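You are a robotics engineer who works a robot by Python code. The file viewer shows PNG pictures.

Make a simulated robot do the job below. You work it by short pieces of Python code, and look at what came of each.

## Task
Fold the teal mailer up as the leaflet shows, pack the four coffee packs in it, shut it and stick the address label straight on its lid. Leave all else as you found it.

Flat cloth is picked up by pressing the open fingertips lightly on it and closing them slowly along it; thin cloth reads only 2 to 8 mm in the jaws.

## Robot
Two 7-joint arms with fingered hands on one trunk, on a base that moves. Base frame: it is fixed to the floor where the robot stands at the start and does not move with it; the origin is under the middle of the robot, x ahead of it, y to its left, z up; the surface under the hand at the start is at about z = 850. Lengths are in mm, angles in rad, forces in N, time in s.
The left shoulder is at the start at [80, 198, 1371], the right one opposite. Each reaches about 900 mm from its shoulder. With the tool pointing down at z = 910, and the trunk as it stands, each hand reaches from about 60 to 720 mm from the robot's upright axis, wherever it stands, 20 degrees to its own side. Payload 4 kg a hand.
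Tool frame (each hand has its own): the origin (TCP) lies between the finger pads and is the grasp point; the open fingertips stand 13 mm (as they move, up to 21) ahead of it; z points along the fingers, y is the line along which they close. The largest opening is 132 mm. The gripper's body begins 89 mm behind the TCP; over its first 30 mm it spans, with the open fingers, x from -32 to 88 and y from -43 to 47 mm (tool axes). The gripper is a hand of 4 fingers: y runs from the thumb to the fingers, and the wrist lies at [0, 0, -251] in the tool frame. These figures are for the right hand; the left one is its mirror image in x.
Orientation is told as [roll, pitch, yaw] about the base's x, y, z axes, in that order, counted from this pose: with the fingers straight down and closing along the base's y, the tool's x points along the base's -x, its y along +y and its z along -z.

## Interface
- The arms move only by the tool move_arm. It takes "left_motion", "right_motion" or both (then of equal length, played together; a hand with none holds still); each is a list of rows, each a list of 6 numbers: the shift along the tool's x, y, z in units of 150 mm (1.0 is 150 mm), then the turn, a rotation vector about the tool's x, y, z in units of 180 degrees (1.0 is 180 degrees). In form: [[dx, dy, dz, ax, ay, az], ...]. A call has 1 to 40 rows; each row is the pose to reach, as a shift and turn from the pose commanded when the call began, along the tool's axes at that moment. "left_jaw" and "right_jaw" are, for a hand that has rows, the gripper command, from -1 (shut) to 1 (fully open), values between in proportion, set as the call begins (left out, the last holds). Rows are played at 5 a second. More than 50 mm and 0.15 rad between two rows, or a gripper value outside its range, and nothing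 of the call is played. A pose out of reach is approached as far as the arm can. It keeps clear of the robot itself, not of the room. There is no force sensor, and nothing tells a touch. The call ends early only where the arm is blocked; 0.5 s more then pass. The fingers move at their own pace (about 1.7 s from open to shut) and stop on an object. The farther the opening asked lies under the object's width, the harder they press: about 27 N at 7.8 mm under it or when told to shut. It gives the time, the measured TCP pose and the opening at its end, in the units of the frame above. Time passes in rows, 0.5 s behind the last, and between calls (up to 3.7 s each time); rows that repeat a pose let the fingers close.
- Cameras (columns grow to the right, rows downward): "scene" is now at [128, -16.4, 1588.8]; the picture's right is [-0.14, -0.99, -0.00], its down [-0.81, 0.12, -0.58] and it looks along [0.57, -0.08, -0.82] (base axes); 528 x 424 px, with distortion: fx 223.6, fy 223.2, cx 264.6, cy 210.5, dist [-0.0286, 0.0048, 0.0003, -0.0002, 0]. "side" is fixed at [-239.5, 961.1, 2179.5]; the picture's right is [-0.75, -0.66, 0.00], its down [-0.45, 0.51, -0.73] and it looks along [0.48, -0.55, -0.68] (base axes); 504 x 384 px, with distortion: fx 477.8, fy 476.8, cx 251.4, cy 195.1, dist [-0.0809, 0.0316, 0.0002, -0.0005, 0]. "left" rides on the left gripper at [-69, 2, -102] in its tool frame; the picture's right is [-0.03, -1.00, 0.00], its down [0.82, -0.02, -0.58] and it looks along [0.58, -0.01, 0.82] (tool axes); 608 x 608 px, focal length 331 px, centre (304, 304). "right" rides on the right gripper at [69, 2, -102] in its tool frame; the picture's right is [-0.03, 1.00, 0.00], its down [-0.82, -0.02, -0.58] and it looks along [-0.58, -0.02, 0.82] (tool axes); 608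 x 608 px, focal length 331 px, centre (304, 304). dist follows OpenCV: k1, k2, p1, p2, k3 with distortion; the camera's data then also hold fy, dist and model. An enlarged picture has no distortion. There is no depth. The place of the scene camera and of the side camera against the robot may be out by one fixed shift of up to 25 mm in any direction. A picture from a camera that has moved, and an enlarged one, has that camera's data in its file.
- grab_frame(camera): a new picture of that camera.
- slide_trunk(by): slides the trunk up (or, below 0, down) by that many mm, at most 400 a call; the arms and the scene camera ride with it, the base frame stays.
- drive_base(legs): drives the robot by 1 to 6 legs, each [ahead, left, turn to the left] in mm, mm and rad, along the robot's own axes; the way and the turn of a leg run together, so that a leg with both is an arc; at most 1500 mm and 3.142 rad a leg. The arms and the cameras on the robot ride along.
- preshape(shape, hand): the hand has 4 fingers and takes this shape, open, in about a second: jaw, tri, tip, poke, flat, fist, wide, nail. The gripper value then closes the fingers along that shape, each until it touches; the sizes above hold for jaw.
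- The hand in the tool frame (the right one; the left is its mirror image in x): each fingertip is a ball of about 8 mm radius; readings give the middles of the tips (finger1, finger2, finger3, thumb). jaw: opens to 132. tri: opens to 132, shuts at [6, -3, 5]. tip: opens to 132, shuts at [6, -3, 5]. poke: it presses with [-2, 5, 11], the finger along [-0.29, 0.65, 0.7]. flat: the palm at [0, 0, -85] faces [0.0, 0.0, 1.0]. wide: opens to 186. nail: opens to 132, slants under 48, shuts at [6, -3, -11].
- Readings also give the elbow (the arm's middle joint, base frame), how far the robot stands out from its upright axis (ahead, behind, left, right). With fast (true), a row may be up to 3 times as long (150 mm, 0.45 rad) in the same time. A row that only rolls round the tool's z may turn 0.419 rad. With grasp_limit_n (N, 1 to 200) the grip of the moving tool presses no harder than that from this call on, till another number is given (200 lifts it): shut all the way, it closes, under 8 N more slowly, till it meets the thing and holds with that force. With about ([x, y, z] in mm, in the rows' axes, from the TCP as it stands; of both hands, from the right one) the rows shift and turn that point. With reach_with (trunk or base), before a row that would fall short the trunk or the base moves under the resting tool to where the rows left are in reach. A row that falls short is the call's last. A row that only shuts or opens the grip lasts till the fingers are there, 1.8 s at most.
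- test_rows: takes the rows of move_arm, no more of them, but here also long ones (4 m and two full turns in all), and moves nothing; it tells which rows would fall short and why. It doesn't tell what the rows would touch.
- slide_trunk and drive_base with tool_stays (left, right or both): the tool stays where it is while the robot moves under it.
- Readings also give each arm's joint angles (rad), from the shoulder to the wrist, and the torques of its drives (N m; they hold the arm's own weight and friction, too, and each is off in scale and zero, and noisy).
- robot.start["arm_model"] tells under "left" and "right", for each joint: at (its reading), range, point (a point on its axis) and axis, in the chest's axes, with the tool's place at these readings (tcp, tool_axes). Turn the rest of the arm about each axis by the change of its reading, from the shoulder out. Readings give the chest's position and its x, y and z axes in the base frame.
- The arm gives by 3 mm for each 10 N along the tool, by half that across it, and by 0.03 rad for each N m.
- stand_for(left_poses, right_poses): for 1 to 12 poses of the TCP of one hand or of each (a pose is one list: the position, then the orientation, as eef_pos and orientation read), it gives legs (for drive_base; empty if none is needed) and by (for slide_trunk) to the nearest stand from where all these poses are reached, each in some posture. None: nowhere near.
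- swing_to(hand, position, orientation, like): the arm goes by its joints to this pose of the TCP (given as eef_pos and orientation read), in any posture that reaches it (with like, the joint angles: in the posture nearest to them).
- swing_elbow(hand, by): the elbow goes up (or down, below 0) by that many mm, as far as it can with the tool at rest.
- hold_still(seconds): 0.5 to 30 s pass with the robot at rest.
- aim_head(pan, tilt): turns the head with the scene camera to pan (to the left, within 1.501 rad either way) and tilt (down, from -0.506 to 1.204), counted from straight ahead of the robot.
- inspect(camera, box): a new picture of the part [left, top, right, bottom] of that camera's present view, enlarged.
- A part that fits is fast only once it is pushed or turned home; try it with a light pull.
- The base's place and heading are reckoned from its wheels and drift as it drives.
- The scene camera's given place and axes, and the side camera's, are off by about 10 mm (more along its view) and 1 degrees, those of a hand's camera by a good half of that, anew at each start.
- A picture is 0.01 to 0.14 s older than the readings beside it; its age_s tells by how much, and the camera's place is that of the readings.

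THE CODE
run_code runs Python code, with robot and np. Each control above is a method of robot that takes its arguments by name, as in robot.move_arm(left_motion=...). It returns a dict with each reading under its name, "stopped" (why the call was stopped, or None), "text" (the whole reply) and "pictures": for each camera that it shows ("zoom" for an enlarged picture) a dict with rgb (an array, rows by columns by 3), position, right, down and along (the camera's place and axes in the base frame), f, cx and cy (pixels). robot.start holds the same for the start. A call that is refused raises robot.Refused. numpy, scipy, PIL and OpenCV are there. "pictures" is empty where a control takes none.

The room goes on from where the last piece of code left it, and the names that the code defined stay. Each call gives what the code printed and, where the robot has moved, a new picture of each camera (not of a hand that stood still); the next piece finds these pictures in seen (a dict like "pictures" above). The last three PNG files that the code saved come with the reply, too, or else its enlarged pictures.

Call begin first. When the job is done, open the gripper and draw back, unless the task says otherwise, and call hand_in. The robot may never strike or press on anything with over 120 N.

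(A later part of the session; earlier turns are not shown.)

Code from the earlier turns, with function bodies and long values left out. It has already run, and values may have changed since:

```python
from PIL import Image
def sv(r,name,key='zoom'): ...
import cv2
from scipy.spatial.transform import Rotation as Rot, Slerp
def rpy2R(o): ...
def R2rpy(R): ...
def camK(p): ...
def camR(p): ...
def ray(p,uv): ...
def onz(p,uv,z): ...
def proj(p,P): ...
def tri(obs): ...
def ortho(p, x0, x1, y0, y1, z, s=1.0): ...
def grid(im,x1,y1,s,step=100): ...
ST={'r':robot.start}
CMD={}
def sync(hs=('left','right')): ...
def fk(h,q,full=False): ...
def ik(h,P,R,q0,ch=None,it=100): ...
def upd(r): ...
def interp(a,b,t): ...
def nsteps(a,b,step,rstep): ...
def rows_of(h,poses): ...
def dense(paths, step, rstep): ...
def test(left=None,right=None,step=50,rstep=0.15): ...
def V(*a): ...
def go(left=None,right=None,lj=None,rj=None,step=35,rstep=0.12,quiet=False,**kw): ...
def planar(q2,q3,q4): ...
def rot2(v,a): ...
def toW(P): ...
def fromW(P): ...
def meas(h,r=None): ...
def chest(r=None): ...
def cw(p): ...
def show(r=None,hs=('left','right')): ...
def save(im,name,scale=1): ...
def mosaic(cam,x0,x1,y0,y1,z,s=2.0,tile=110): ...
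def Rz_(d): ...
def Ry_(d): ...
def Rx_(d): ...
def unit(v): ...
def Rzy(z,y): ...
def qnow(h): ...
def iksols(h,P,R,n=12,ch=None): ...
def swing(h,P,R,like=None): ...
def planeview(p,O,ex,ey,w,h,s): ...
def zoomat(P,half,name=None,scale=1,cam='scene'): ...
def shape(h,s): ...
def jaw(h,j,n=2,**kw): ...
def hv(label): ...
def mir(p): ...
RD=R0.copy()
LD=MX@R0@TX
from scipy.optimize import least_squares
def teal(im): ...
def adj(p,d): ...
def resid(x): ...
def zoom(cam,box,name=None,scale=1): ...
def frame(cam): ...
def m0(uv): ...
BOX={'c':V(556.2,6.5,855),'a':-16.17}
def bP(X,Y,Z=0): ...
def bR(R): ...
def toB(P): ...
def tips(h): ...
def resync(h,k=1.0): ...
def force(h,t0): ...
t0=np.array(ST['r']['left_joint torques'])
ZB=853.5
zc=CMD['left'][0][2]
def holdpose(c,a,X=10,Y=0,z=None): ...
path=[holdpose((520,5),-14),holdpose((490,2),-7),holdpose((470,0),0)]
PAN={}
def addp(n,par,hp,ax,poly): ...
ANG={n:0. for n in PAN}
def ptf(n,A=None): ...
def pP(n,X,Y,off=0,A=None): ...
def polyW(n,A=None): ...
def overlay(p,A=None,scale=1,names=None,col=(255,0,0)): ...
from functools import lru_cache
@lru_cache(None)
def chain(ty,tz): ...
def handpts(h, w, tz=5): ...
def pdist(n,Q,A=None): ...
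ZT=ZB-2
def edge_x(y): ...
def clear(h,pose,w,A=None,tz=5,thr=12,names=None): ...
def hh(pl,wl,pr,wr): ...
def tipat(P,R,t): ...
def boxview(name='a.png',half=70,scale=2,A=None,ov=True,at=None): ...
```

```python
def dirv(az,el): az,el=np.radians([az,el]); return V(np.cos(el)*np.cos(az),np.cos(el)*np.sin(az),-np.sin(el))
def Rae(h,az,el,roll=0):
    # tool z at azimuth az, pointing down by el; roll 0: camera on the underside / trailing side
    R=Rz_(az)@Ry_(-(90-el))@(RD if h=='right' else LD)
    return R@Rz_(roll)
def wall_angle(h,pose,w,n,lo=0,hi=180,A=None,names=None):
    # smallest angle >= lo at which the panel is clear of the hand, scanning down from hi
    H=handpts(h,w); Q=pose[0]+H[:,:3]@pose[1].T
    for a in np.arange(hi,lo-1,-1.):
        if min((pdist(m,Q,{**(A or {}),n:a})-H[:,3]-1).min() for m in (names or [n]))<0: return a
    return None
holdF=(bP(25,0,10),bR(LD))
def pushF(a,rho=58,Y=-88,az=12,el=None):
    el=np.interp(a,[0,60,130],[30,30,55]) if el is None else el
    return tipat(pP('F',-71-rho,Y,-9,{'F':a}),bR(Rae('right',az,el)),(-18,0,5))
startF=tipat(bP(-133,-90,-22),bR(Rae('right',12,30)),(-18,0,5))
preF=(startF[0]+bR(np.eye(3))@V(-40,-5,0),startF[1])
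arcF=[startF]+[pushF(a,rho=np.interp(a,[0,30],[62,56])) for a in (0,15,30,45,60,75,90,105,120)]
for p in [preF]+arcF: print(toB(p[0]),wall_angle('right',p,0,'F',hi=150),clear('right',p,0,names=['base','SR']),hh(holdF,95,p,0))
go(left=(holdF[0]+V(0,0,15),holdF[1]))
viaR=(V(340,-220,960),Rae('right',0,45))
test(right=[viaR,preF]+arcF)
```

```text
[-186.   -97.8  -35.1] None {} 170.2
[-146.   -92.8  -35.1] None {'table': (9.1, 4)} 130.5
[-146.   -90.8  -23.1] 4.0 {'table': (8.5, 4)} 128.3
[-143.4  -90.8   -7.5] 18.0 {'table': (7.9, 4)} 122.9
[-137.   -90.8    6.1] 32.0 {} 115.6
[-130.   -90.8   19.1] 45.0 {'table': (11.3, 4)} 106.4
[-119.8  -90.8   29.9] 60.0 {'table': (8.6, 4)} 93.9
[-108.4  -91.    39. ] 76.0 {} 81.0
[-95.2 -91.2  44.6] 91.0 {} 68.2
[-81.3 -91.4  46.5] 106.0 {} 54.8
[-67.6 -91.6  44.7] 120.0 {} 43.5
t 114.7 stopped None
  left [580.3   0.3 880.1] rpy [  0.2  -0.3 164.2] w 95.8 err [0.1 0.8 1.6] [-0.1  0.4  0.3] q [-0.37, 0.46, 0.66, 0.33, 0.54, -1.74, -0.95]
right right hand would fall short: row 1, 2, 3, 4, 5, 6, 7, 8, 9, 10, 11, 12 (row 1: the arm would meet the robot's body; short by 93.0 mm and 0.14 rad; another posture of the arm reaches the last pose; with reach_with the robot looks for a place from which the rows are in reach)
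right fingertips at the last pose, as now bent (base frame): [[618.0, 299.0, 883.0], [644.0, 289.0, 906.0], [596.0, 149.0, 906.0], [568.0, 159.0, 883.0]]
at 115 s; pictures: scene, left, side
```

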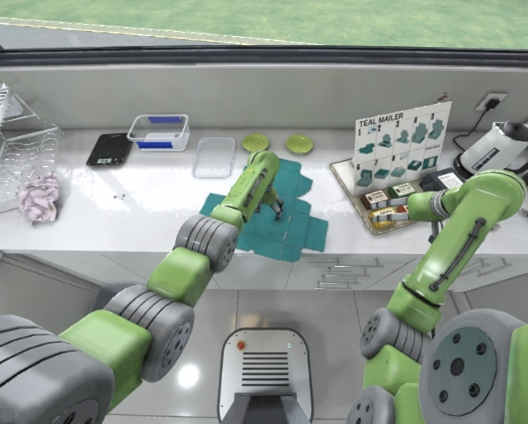

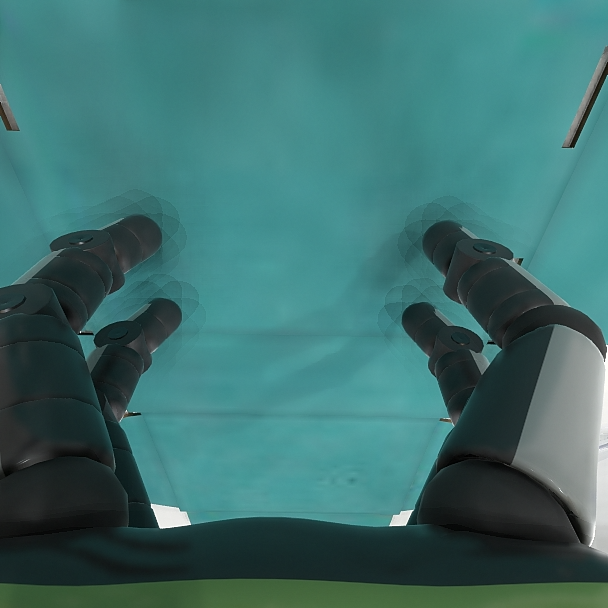

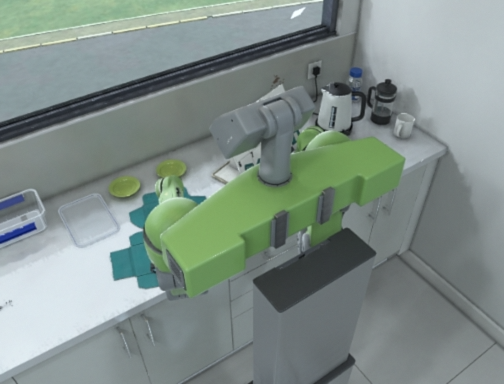

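```python
def w2j(w): return 2*w/131.9-1
WF=44
def RF(az,tilt): return bR(Rzy(dirv(az,90-tilt),-dirv(az,0)))
def pushF(a,rho=58,Y=-82,az=None,tilt=None):
    az=np.interp(a,[0,30],[12,0]) if az is None else az
    tilt=np.interp(a,[0,45,120],[38,38,15]) if tilt is None else tilt
    return tipat(pP('F',-71-rho,Y,-9,{'F':a}),RF(az,tilt),(0,WF/2+8,5))
startF=tipat(bP(-131,-82,-17),RF(12,38),(0,WF/2+8,5))
preF=(startF[0]+V(-35,0,0),startF[1])
arcF=[startF]+[pushF(a,rho=np.interp(a,[0,30],[60,56])) for a in (0,15,30,45,60,75,90,105,120)]
for p,a in zip([preF]+arcF,(0,0,0,15,30,45,60,75,90,105,120)): print(toB(p[0]),clear('right',p,WF,A={'F':a}),hh(holdF,95,p,WF))
viaR=(V(440,-260,990),Rz_(45)@Ry_(-25)@RD)
pre2=(preF[0]+V(0,-30,70),preF[1])
test(right=[viaR,pre2,preF]+arcF)
for p in (preF,arcF[-1]): print(iksols('right',*p))
```

```text
[-144.5  -87.5    5.4] {'F': (11.9, 4)} 87.2
[-110.9  -77.7    5.4] {'F': (4.9, -5), 'FR': (5.7, -2), 'table': (4.2, 4)} 58.9
[-110.9  -77.7   12.4] {'F': (-1.8, -5), 'FR': (-1.0, -2), 'table': (4.2, 4)} 55.5
[-108.9  -79.9   27.7] {'F': (-0.5, 4), 'FR': (0.9, 4), 'table': (3.4, 4)} 49.8
[-103.4  -82.    41.6] {'F': (-0.0, 4), 'FR': (1.3, 4)} 45.6
[-96.4 -82.   54.6] {'F': (0.0, 4), 'FR': (1.3, 4)} 40.7
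[-84.5 -82.   63.7] {'F': (0.0, 4), 'FR': (1.3, 4)} 35.5
[-70.3 -82.   69.6] {'F': (0.0, 4), 'FR': (1.3, 4)} 28.5
[-54.7 -82.   71.9] {'F': (0.0, 4), 'FR': (1.3, 4)} 14.1
[-38.6 -82.   70.2] {'F': (0.0, 4), 'FR': (1.3, 4)} -0.6
[-23.1 -82.   64.6] {'F': (0.0, 4), 'FR': (1.3, 4)} -12.9
right every row is in reach
right fingertips at the last pose, as now bent (base frame): [[577.0, 231.0, 894.0], [596.0, 262.0, 894.0], [718.0, 188.0, 933.0], [699.0, 157.0, 933.0]]
[[-0.82, -0.45, 0.26, 1.81, -0.12, -1.45, -1.75], [-0.82, -0.21, -0.2, 2.07, 2.18, 1.48, 0.53]]
[[-0.39, -0.08, 0.58, 1.37, 0.53, -2.06, -1.81], [-0.39, 0.21, -0.0, 1.75, 2.21, 2.18, -0.14]]
at 115 s; pictures: scene, side
```

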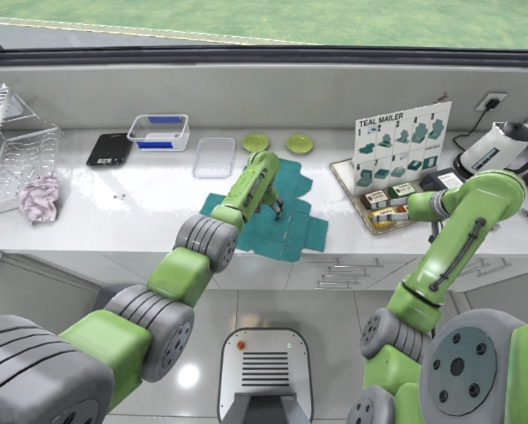

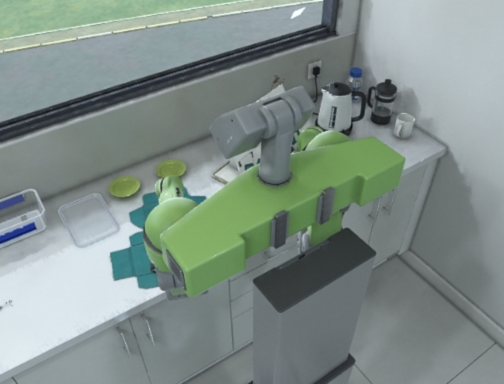

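```python
holdF=(bP(30,30,10.0),bR(LD))
arcF=[startF]+[pushF(a,rho=np.interp(a,[0,30],[60,56]),tilt=np.interp(a,[0,60,120],[38,38,28])) for a in (0,15,30,45,60,75,90,105,120)]
print([hh(holdF,70,p,WF) for p in arcF])
go(left=(holdF[0]+V(0,0,15),holdF[1]),lj=w2j(70),quiet=True); resync('left',0.7)
go(left=holdF,step=6)
go(right=[viaR,pre2],rj=w2j(WF)); resync('right',0.8)
go(right=preF,step=20)
print(toB(tips('right')),toB(tips('left')))
boxview(half=60,at=bP(-60,-30,0))
```

```text
[81.3, 80.2, 76.5, 73.7, 70.1, 63.2, 53.2, 42.4, 32.2, 23.4]
t 116.5 stopped None
  left [594.6  28.  866.5] rpy [  0.1  -0.1 164. ] w 70.1 err [1.2 1.  3. ] [-0.   0.1  0.2] q [-0.31, 0.52, 0.56, 0.32, 0.51, -1.68, -1.03]
t 120.0 stopped None
  right [391.9 -65.1 928.1] rpy [-37.9   0.2  85.7] w 44.5 err [-1.2  2.2 -0.8] [-0.2  0.1 -0.2] q [-0.75, -0.62, 0.48, 1.95, -0.01, -1.6, -1.84]
t 121.2 stopped None
  right [392.3 -38.2 858.7] rpy [-37.9   0.1  85.7] w 44.5 err [-0.7 -0.9 -0.2] [-0.1  0.1 -0.2] q [-0.83, -0.52, 0.38, 1.74, -0.13, -1.44, -1.74]
[[-161.4 -109.9  -17.8]
 [-168.6  -75.9  -17.8]
 [-121.7  -64.8   19. ]
 [-115.1 -101.6   19.5]] [[ 13.4 -11.1   7.9]
 [ 48.9 -10.9   8.4]
 [ 48.7  74.7   7.5]
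 [ 12.9  74.3   8.1]]
at 121 s; pictures: scene, right, left, side, a.png
```

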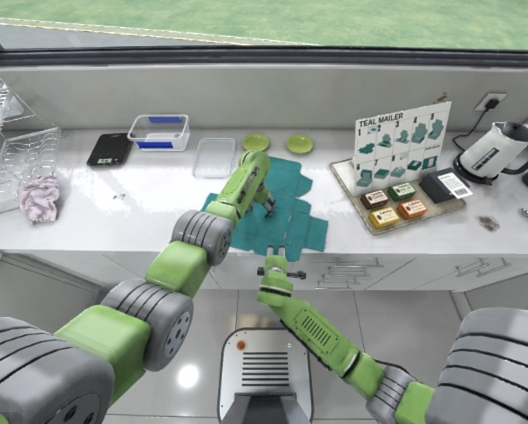

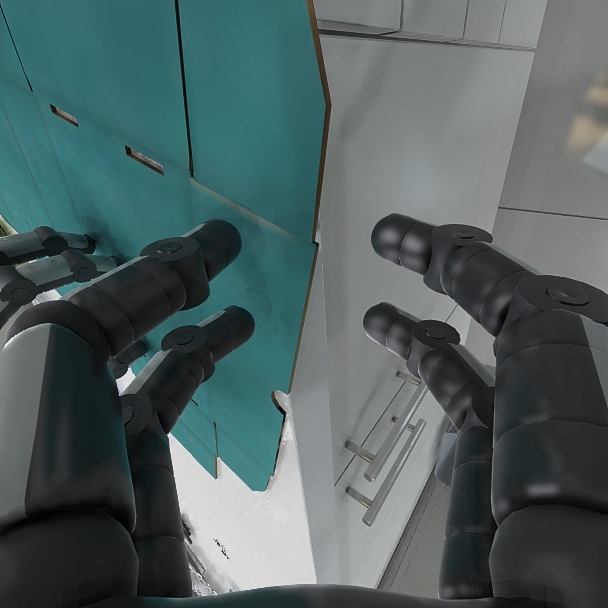

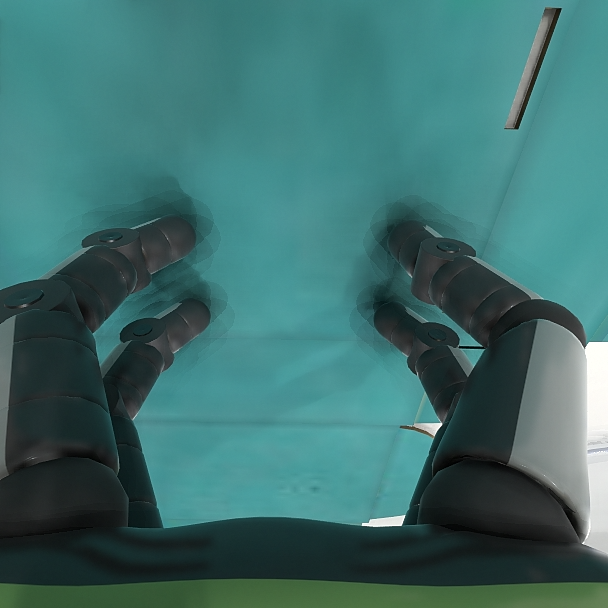

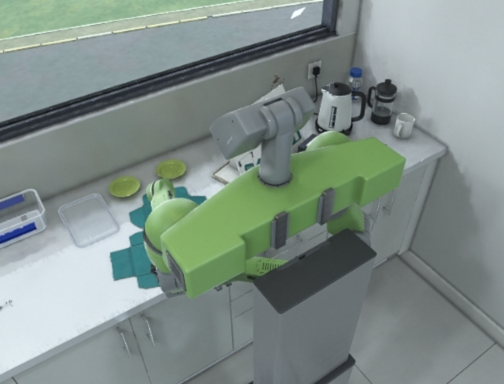

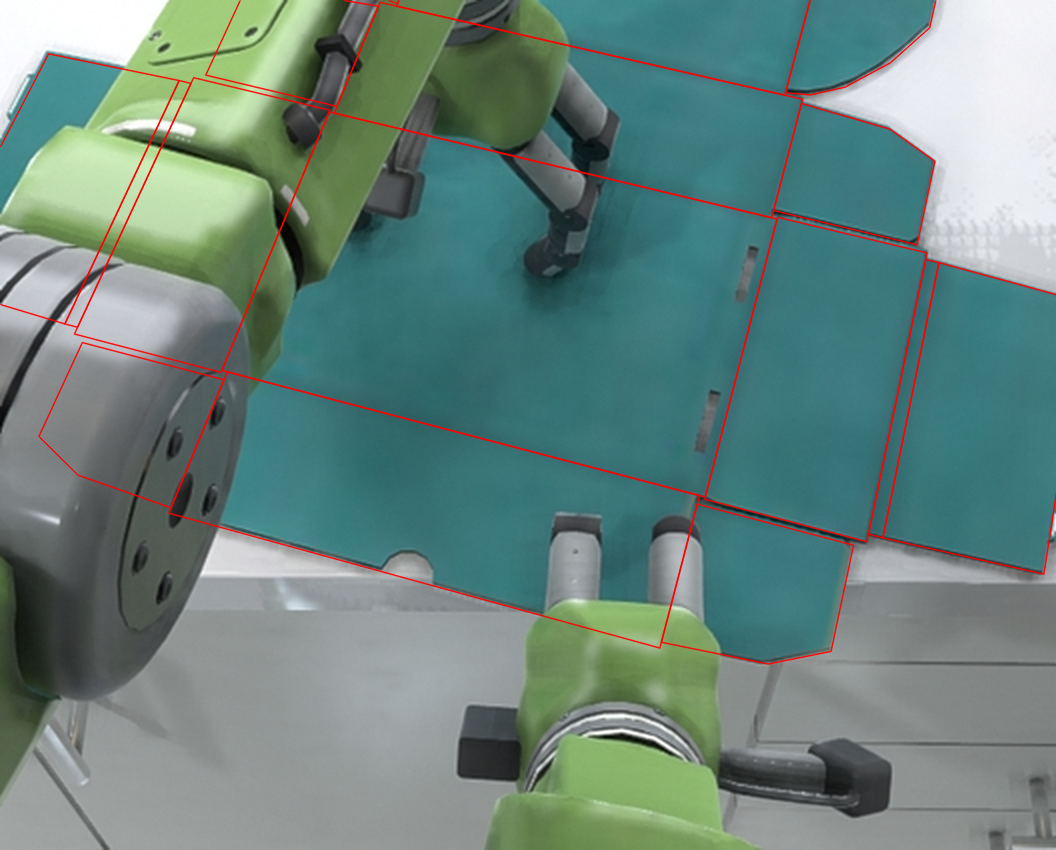

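```python
_hp=handpts
def handpts(h,w,tz=5):
    sx=1 if h=='right' else -1
    return np.vstack([_hp(h,w,tz),[[-sx*43,0,-137,18]]])
go(right=arcF[:5],step=6,rstep=0.05)
ANG['F']=45
save(overlay(frame('right'),scale=1.5),'b.png')
boxview(half=60,at=bP(-60,-30,0));
```

```text
t 124.8 stopped None
  right [439.8 -46.6 908. ] rpy [-38.1  -0.2  74.1] w 45.2 err [-1.  -1.2 -0.1] [ 0.1 -0.1  0.3] q [-0.74, -0.4, 0.48, 1.69, -0.04, -1.69, -1.62]
at 125 s; pictures: scene, right, left, side, b.png, a.png
```

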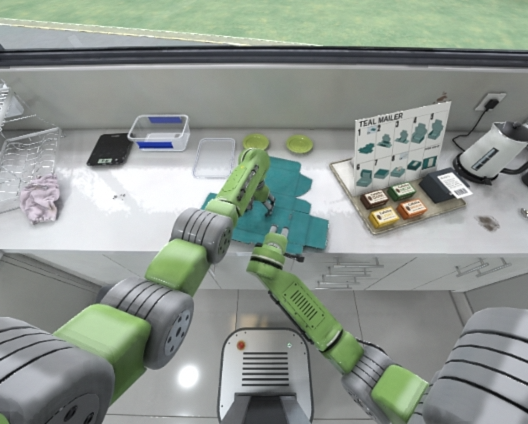

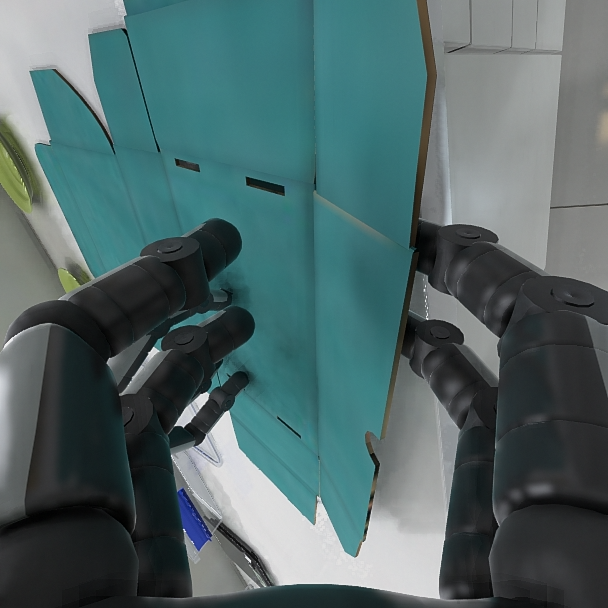

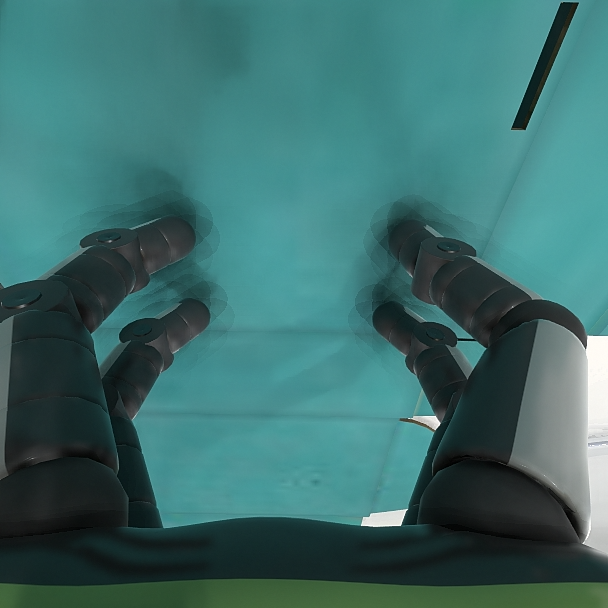

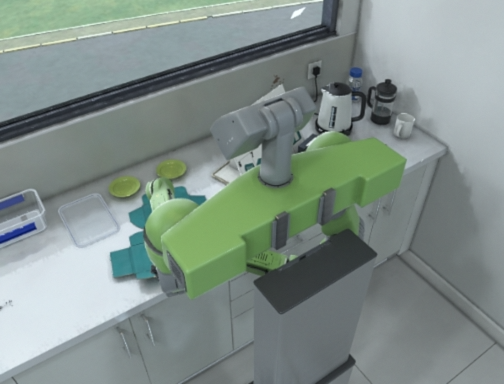

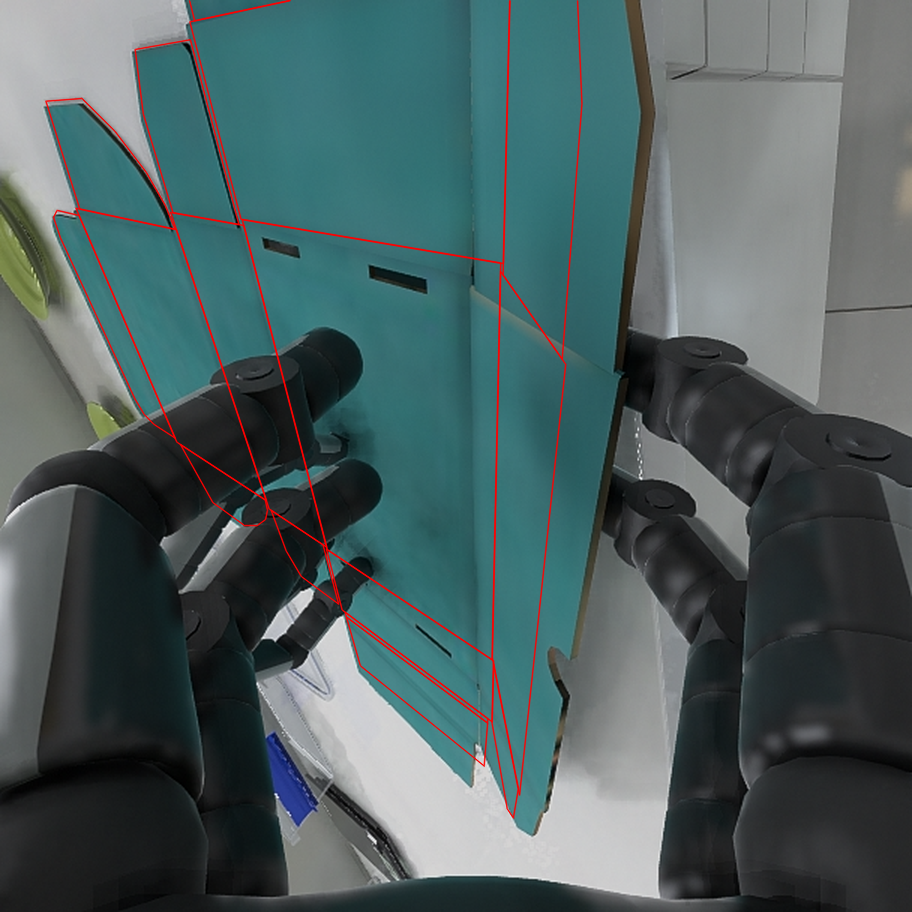

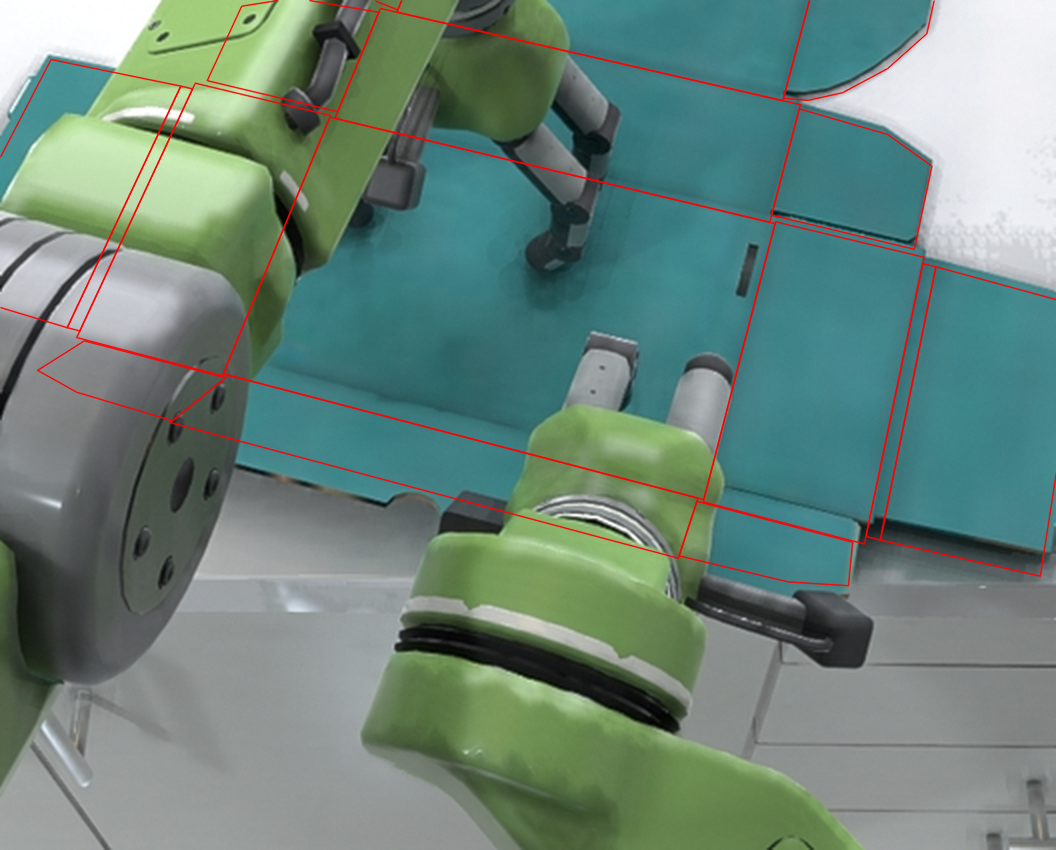

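```python
show(); print(toB(tips('left')),force('left',t0))
pA=frame('right')
def fit(obs,free,verbose=True,prior=None):
    # obs: (pic,(u,v),panel,X,Y,off)
    def setp(x):
        d=dict(zip(free,x))
        for i,k in enumerate('xyz'):
            if k in d: BOX['c'][i]=d[k]
        if 'a' in d: BOX['a']=d['a']
        BOX['tx']=d.get('tx',BOX.get('tx',0)); BOX['ty']=d.get('ty',BOX.get('ty',0))
        BOX['tilt']=Rx_(BOX['tx'])@Ry_(BOX['ty'])
        for k in d:
            if k in ANG: ANG[k]=d[k]
    cur={'x':BOX['c'][0],'y':BOX['c'][1],'z':BOX['c'][2],'a':BOX['a'],'tx':BOX.get('tx',0),'ty':BOX.get('ty',0),**ANG}
    x0=np.array([cur[k] for k in free],float)
    def res(x):
        setp(x); o=[]
        for p,uv,n,X,Y,off in obs:
            P=pP(n,X,Y,off); o.append((proj(p,P)-uv)*np.linalg.norm(P-p['position'])/p['f'])
        return np.r_[np.concatenate(o),(x-x0)*0.005]
    s=least_squares(res,x0); setp(s.x)
    if verbose: print({k:round(float(v),1) for k,v in zip(free,s.x)},'res',s.fun[:2*len(obs)])
def flatbox():
    BOX['tx']=BOX['ty']=0; BOX['tilt']=np.eye(3); BOX['c'][2]=ZB
def sc_(uv,s): return (np.array(uv,float)+0.5)/s-0.5
keep=(BOX['c'].copy(),BOX['a'])
fit([(pA,sc_((472,287),1.5),'base',-71,-105,1),(pA,sc_((398,279),1.5),'base',-37.5,-101.5,1),(pA,sc_((281,248),1.5),'base',37.5,-101.5,1),(pA,sc_((433,640),1.5),'base',-37.5,101.5,1),(pA,sc_((618,374),1.5),'F',-139.5,-105,1),(pA,sc_((638,115),1.5),'FR',-134,-148,1),(pA,sc_((238,225),1.5),'base',72,-105,1)],['x','z','ty','F'])
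BOX['c']=keep[0].copy(); BOX['a']=keep[1]; flatbox()
go(right=arcF[:4][::-1],step=10,rstep=0.08)
ANG['F']=0
save(overlay(frame('right'),scale=1.5),'b.png')
```

```text
t 124.8 stopped None
  left [595.2  25.8 872.5] rpy [  0.3  -0.1 164.3] w 70.0 err [ 1.8 -1.2  9. ] [-0.3  0.1  0.5] q [-0.31, 0.54, 0.56, 0.31, 0.52, -1.69, -1.03]
  right [439.8 -46.6 908. ] rpy [-38.1  -0.2  74.1] w 45.2 err [-1.  -1.2 -0.1] [ 0.1 -0.1  0.3] q [-0.74, -0.4, 0.48, 1.69, -0.04, -1.69, -1.62]
[[ 14.6 -13.2  14.1]
 [ 50.1 -12.9  14.5]
 [ 49.2  72.3  12.6]
 [ 12.6  72.   14.7]] [-4.2  0.5 15.4]
{'x': 555.3, 'z': 861.9, 'ty': 5.4, 'F': 24.0} res [-0.4 -1.1 -0.5 -1.2 -0.7 -1.8 -0.8 -1.2 -0.3  1.1  0.3 -2.8  0.1  0.2]
t 126.7 stopped None
  right [426.3 -37.7 866. ] rpy [-38.4  -0.7  86.5] w 43.0 err [-1.8 -0.4  7.1] [ 0.7 -0.4  0.7] q [-0.72, -0.45, 0.4, 1.69, -0.09, -1.38, -1.88]
at 127 s; pictures: scene, right, left, side, b.png
```

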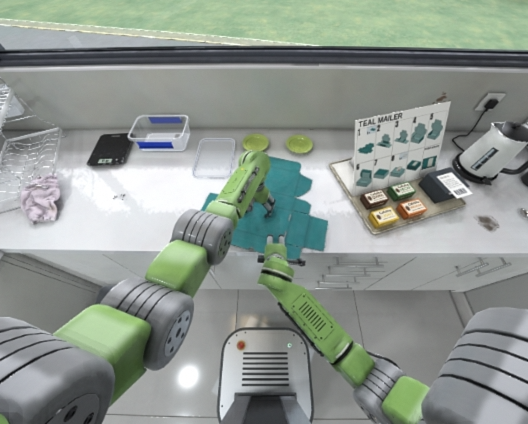

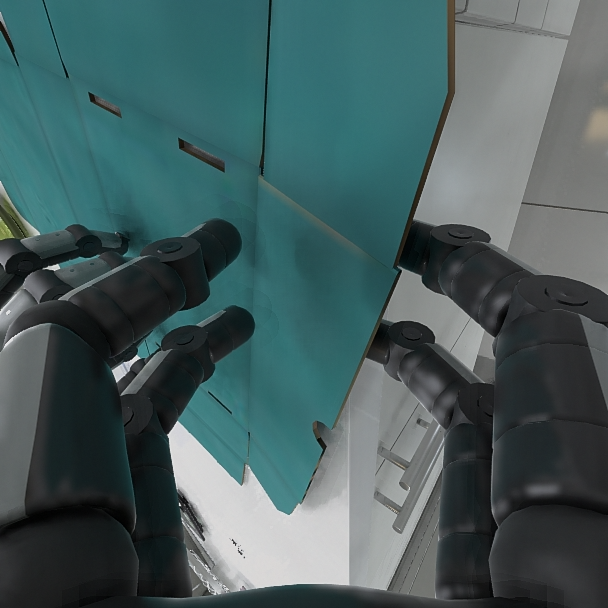

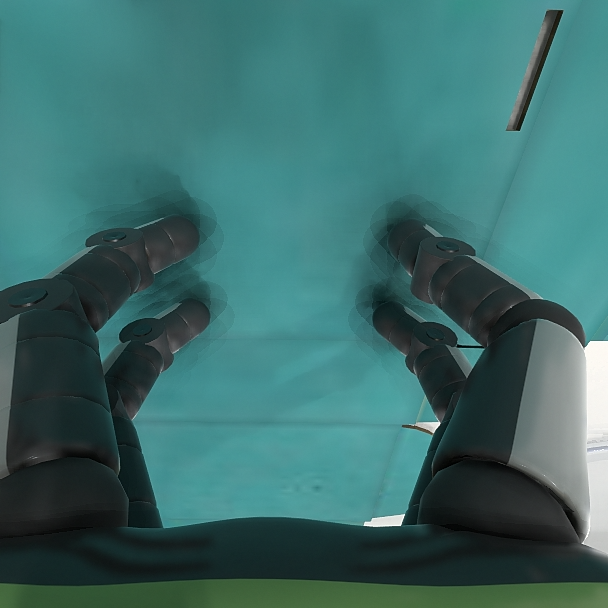

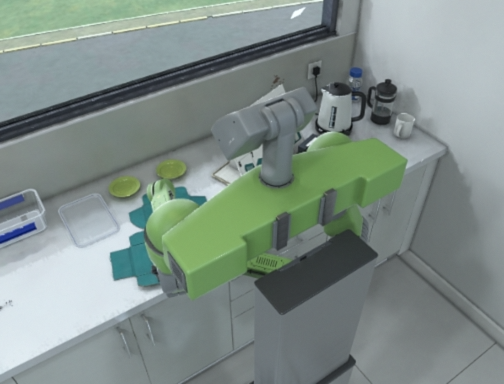

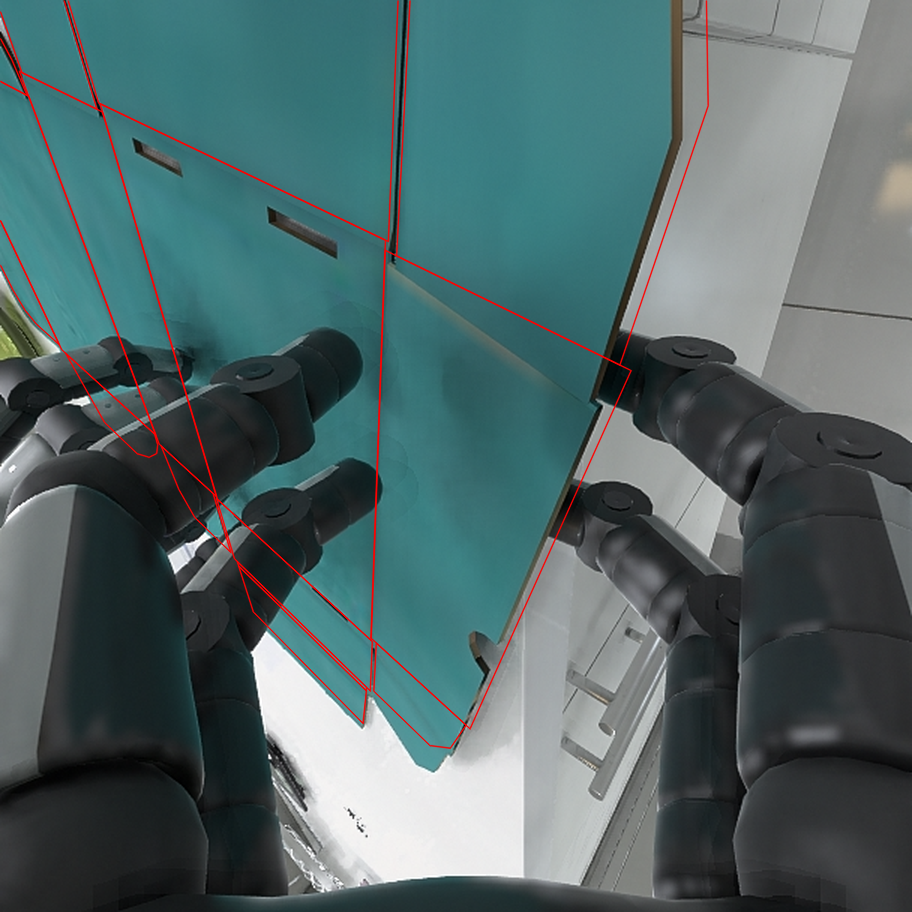

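```python
print(toB(tips('right')),tips('right'))
go(right=(CMD['right'][0]+V(-15,0,7),CMD['right'][1]),step=8)
go(right=(preF[0]+V(0,0,8),preF[1]),step=10); show()
pA=frame('right'); save(overlay(pA,scale=1.5),'b.png')
```

```text
[[-127.1  -99.7   -9.3]
 [-129.7  -64.3    0.8]
 [ -89.6  -54.8   26.8]
 [ -82.6  -91.4   26.8]] [[406.4 -53.8 844.2]
 [413.7 -19.1 854.3]
 [454.9 -21.2 880.3]
 [451.4 -58.3 880.3]]
t 127.8 stopped None
  right [413.7 -38.8 866.2] rpy [-38.3  -0.2  86.2] w 45.1 err [ 0.7 -1.5  0.3] [ 0.2 -0.3  0.3] q [-0.76, -0.49, 0.41, 1.72, -0.11, -1.41, -1.82]
t 128.9 stopped None
  right [391.6 -38.5 867.9] rpy [-38.3  -0.2  86.2] w 44.4 err [-1.5 -1.2  1. ] [ 0.2 -0.3  0.3] q [-0.82, -0.54, 0.41, 1.76, -0.12, -1.44, -1.75]
t 128.9 stopped None
  left [594.8  26.9 866.8] rpy [ -0.1  -0.1 163.8] w 69.9 err [ 1.4 -0.1  3.3] [ 0.1  0.  -0.1] q [-0.31, 0.52, 0.56, 0.32, 0.51, -1.68, -1.04]
  right [391.6 -38.5 867.9] rpy [-38.3  -0.2  86.2] w 44.4 err [-1.5 -1.2  1. ] [ 0.2 -0.3  0.3] q [-0.82, -0.54, 0.41, 1.76, -0.12, -1.44, -1.75]
at 129 s; pictures: scene, right, side, b.png
```

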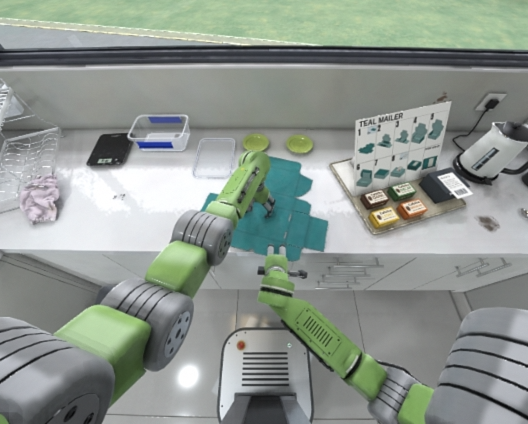

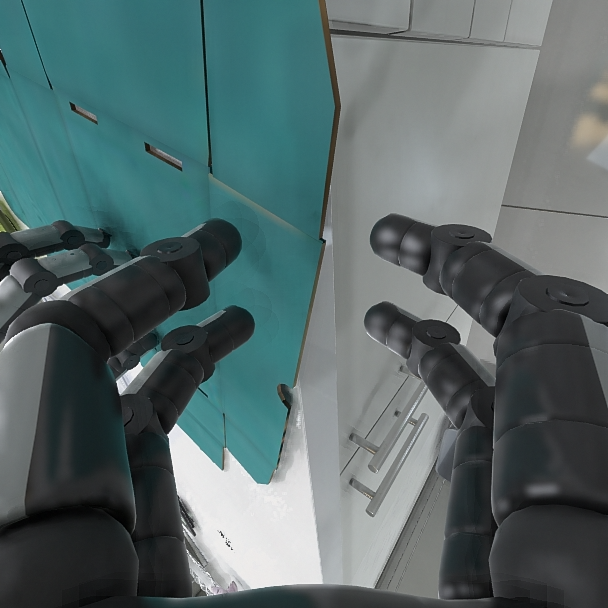

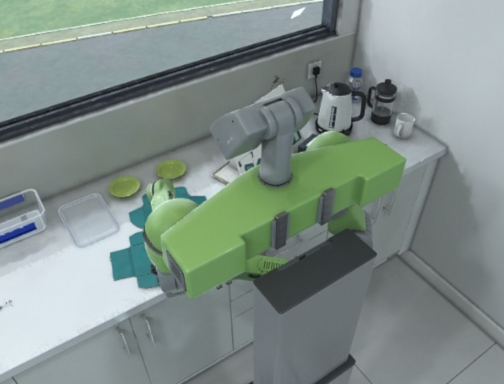

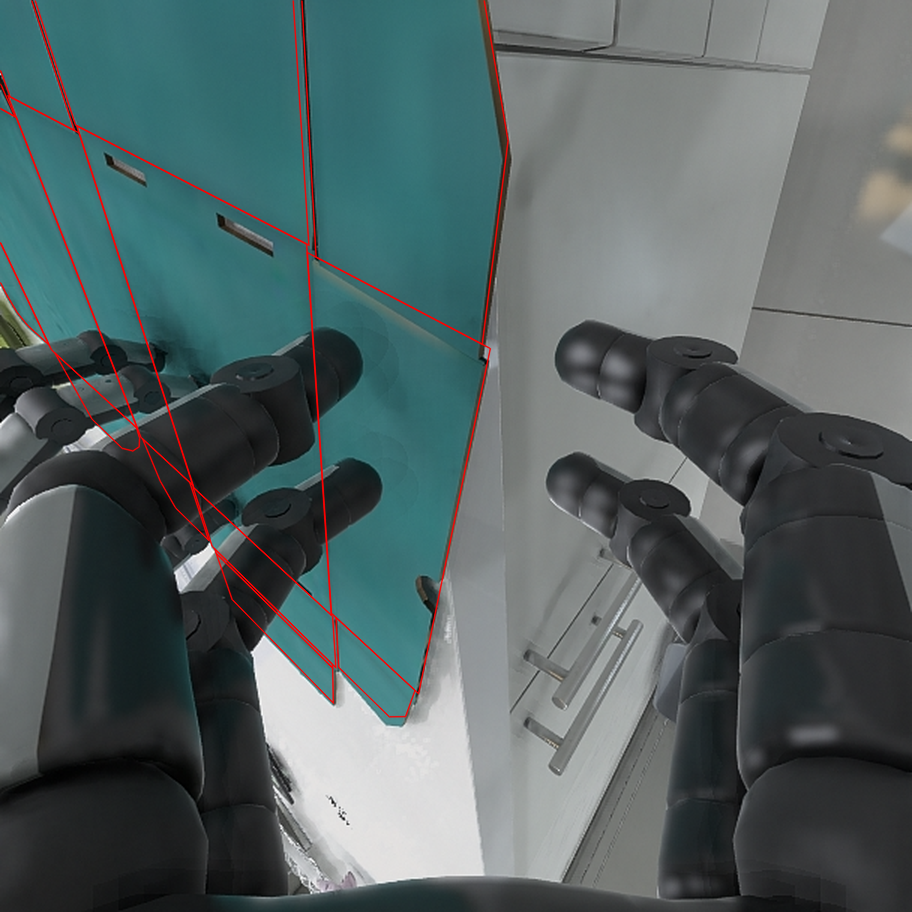

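```python
holdF=(bP(-25,35,7.5),bR(LD))
arcF=[tipat(bP(-134,-84,-15),RF(12,38),(0,WF/2+8,5))]+[pushF(a,Y=-84,rho=np.interp(a,[0,15,30],[63,61,57]),tilt=np.interp(a,[0,60,120],[38,38,28])) for a in (0,15,30,45,60,75,90,105,120)]
print([hh(holdF,70,p,WF) for p in arcF],clear('left',holdF,70,A={'F':92}))
go(left=[(CMD['left'][0]+V(0,0,15),CMD['left'][1]),(holdF[0]+V(0,0,15),holdF[1])],quiet=True)
go(left=holdF,step=6)
go(right=arcF[:8],step=6,rstep=0.05); show()
ANG['F']=90
pA=frame('right');save(overlay(pA,scale=1.5),'b.png')
boxview(half=60,at=bP(-60,-30,0));
```

```text
[36.2, 35.3, 35.1, 34.7, 32.9, 32.7, 33.1, 35.8, 28.1, 23.4] {'base': (-5.5, 5), 'table': (-3.5, 5)}
t 131.4 stopped None
  left [541.9  48.  866.2] rpy [  0.    0.1 163.6] w 69.9 err [-0.1  0.9  5.2] [-0.  -0.1 -0.2] q [-0.3, 0.15, 0.88, 0.46, 0.56, -1.8, -0.99]
t 136.9 stopped None
  right [476.5 -59.1 929.8] rpy [-33.2  -0.2  74.2] w 44.4 err [-1.  -1.  -0.2] [ 0.1 -0.3  0.4] q [-0.59, -0.33, 0.56, 1.64, 0.12, -1.78, -1.77]
t 136.9 stopped None
  left [543.9  47.4 867.2] rpy [ -0.1   0.5 164. ] w 69.9 err [2.  0.3 6.2] [-0.1 -0.5  0.2] q [-0.3, 0.14, 0.88, 0.47, 0.56, -1.8, -0.98]
  right [476.5 -59.1 929.8] rpy [-33.2  -0.2  74.2] w 44.4 err [-1.  -1.  -0.2] [ 0.1 -0.3  0.4] q [-0.59, -0.33, 0.56, 1.64, 0.12, -1.78, -1.77]
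at 137 s; pictures: scene, right, left, side, b.png, a.png
```

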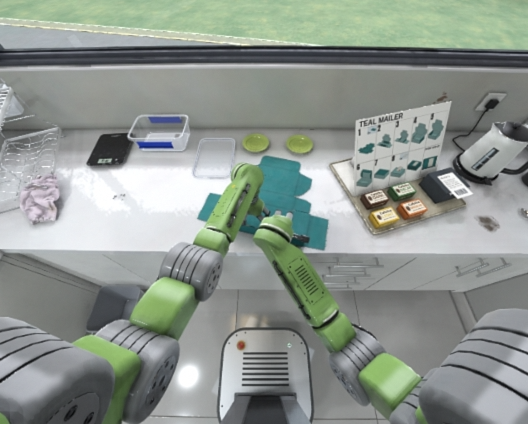

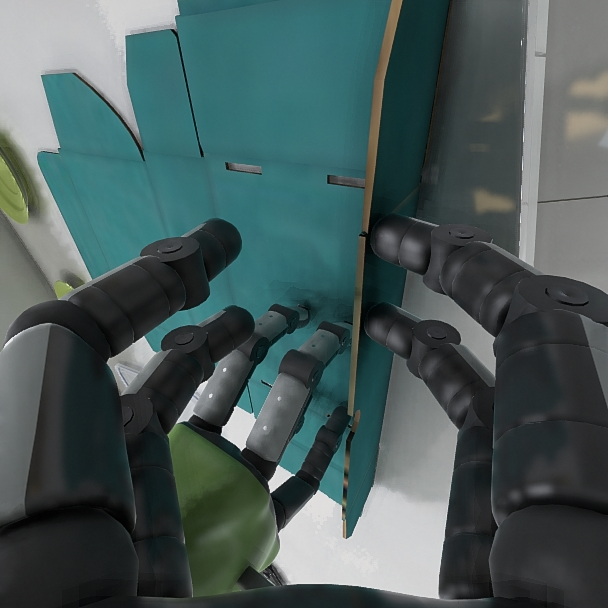

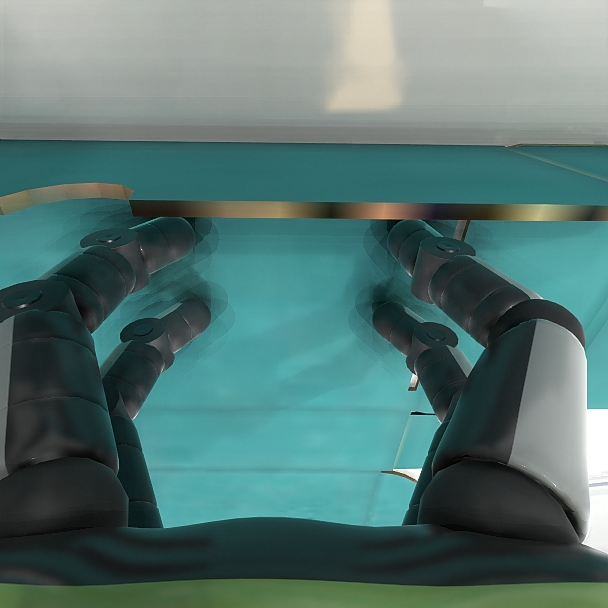

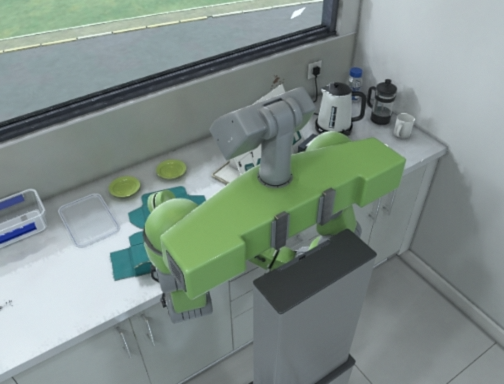

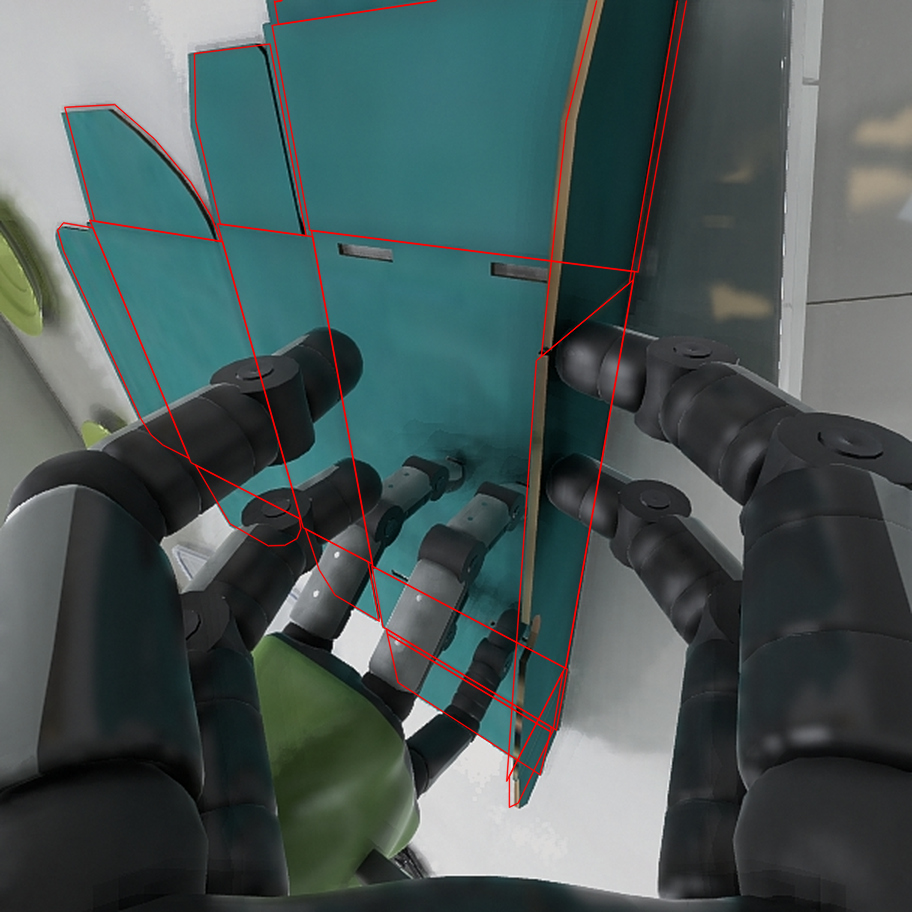

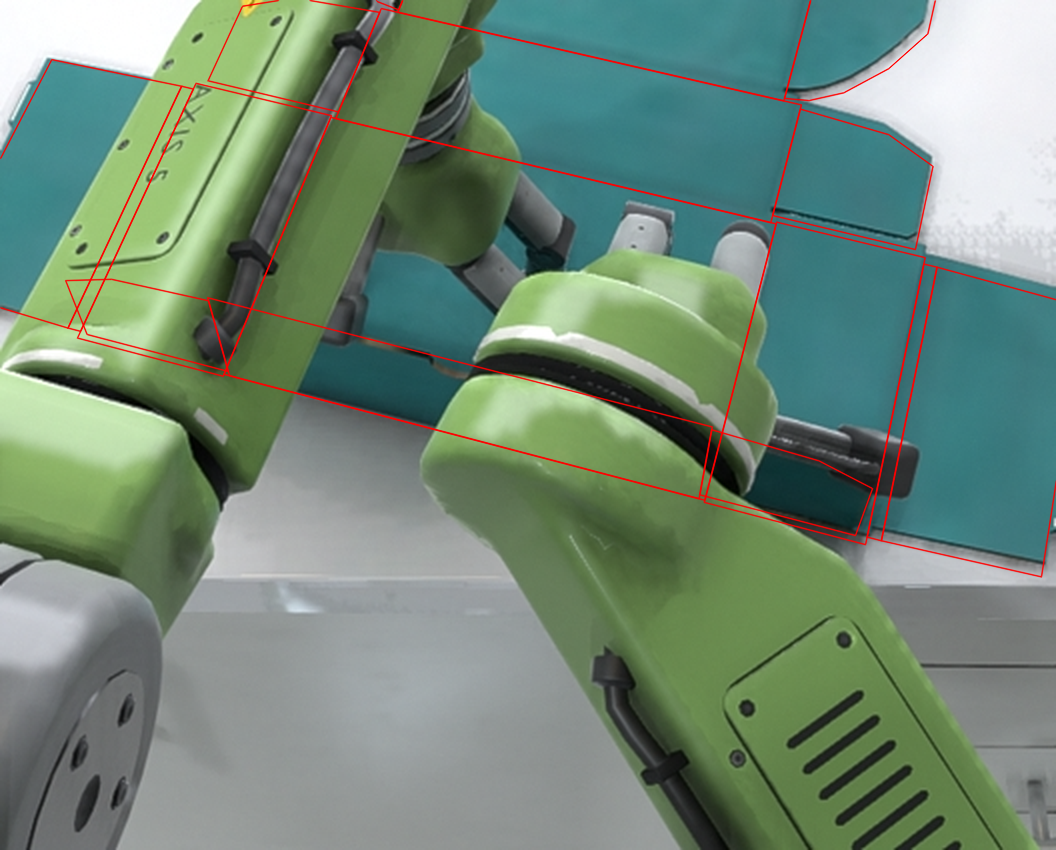

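```python
fit([(pA,sc_((545,352),1.5),'F',-139.5,-105,0),(pA,sc_((365,252),1.5),'base',37.5,-101.5,1),(pA,sc_((492,263),1.5),'base',-23,-103.5,1),(pA,sc_((570,120),1.5),'FR',-134,-148,0),(pA,sc_((304,234),1.5),'base',72,-105,1),(pA,sc_((64,113),1.5),'DR',251,-155.5,1)],['x','y','a','F'])
go(right=[arcF[6],arcF[5],pushF(35,Y=-84,rho=66,tilt=38)],step=8,rstep=0.08)
pA=frame('right');
im=overlay(pA,{'F':60},1.5,names=['base','F','FR'])
for a,c in ((40,(0,255,0)),(50,(255,255,0)),(70,(0,0,255))):
    uv=(proj(pA,polyW('F',{'F':a}))+0.5)*1.5-0.5; cv2.polylines(im,[uv.astype(np.int32)],True,c,1)
save(im,'b.png')
```

```text
{'x': 556.8, 'y': 5.9, 'a': -15.5, 'F': 87.0} res [-0.4  0.9  0.1  0.4 -0.2  0.2  0.2 -1.6  0.9  1.5 -1.3 -0.2]
t 138.9 stopped None
  right [428.9 -48.  907.5] rpy [-38.1  -0.1  74.6] w 44.0 err [ 0.2 -2.2  2.1] [ 0.  -0.1  0.1] q [-0.77, -0.44, 0.51, 1.7, -0.06, -1.69, -1.6]
at 139 s; pictures: scene, right, side, b.png
```

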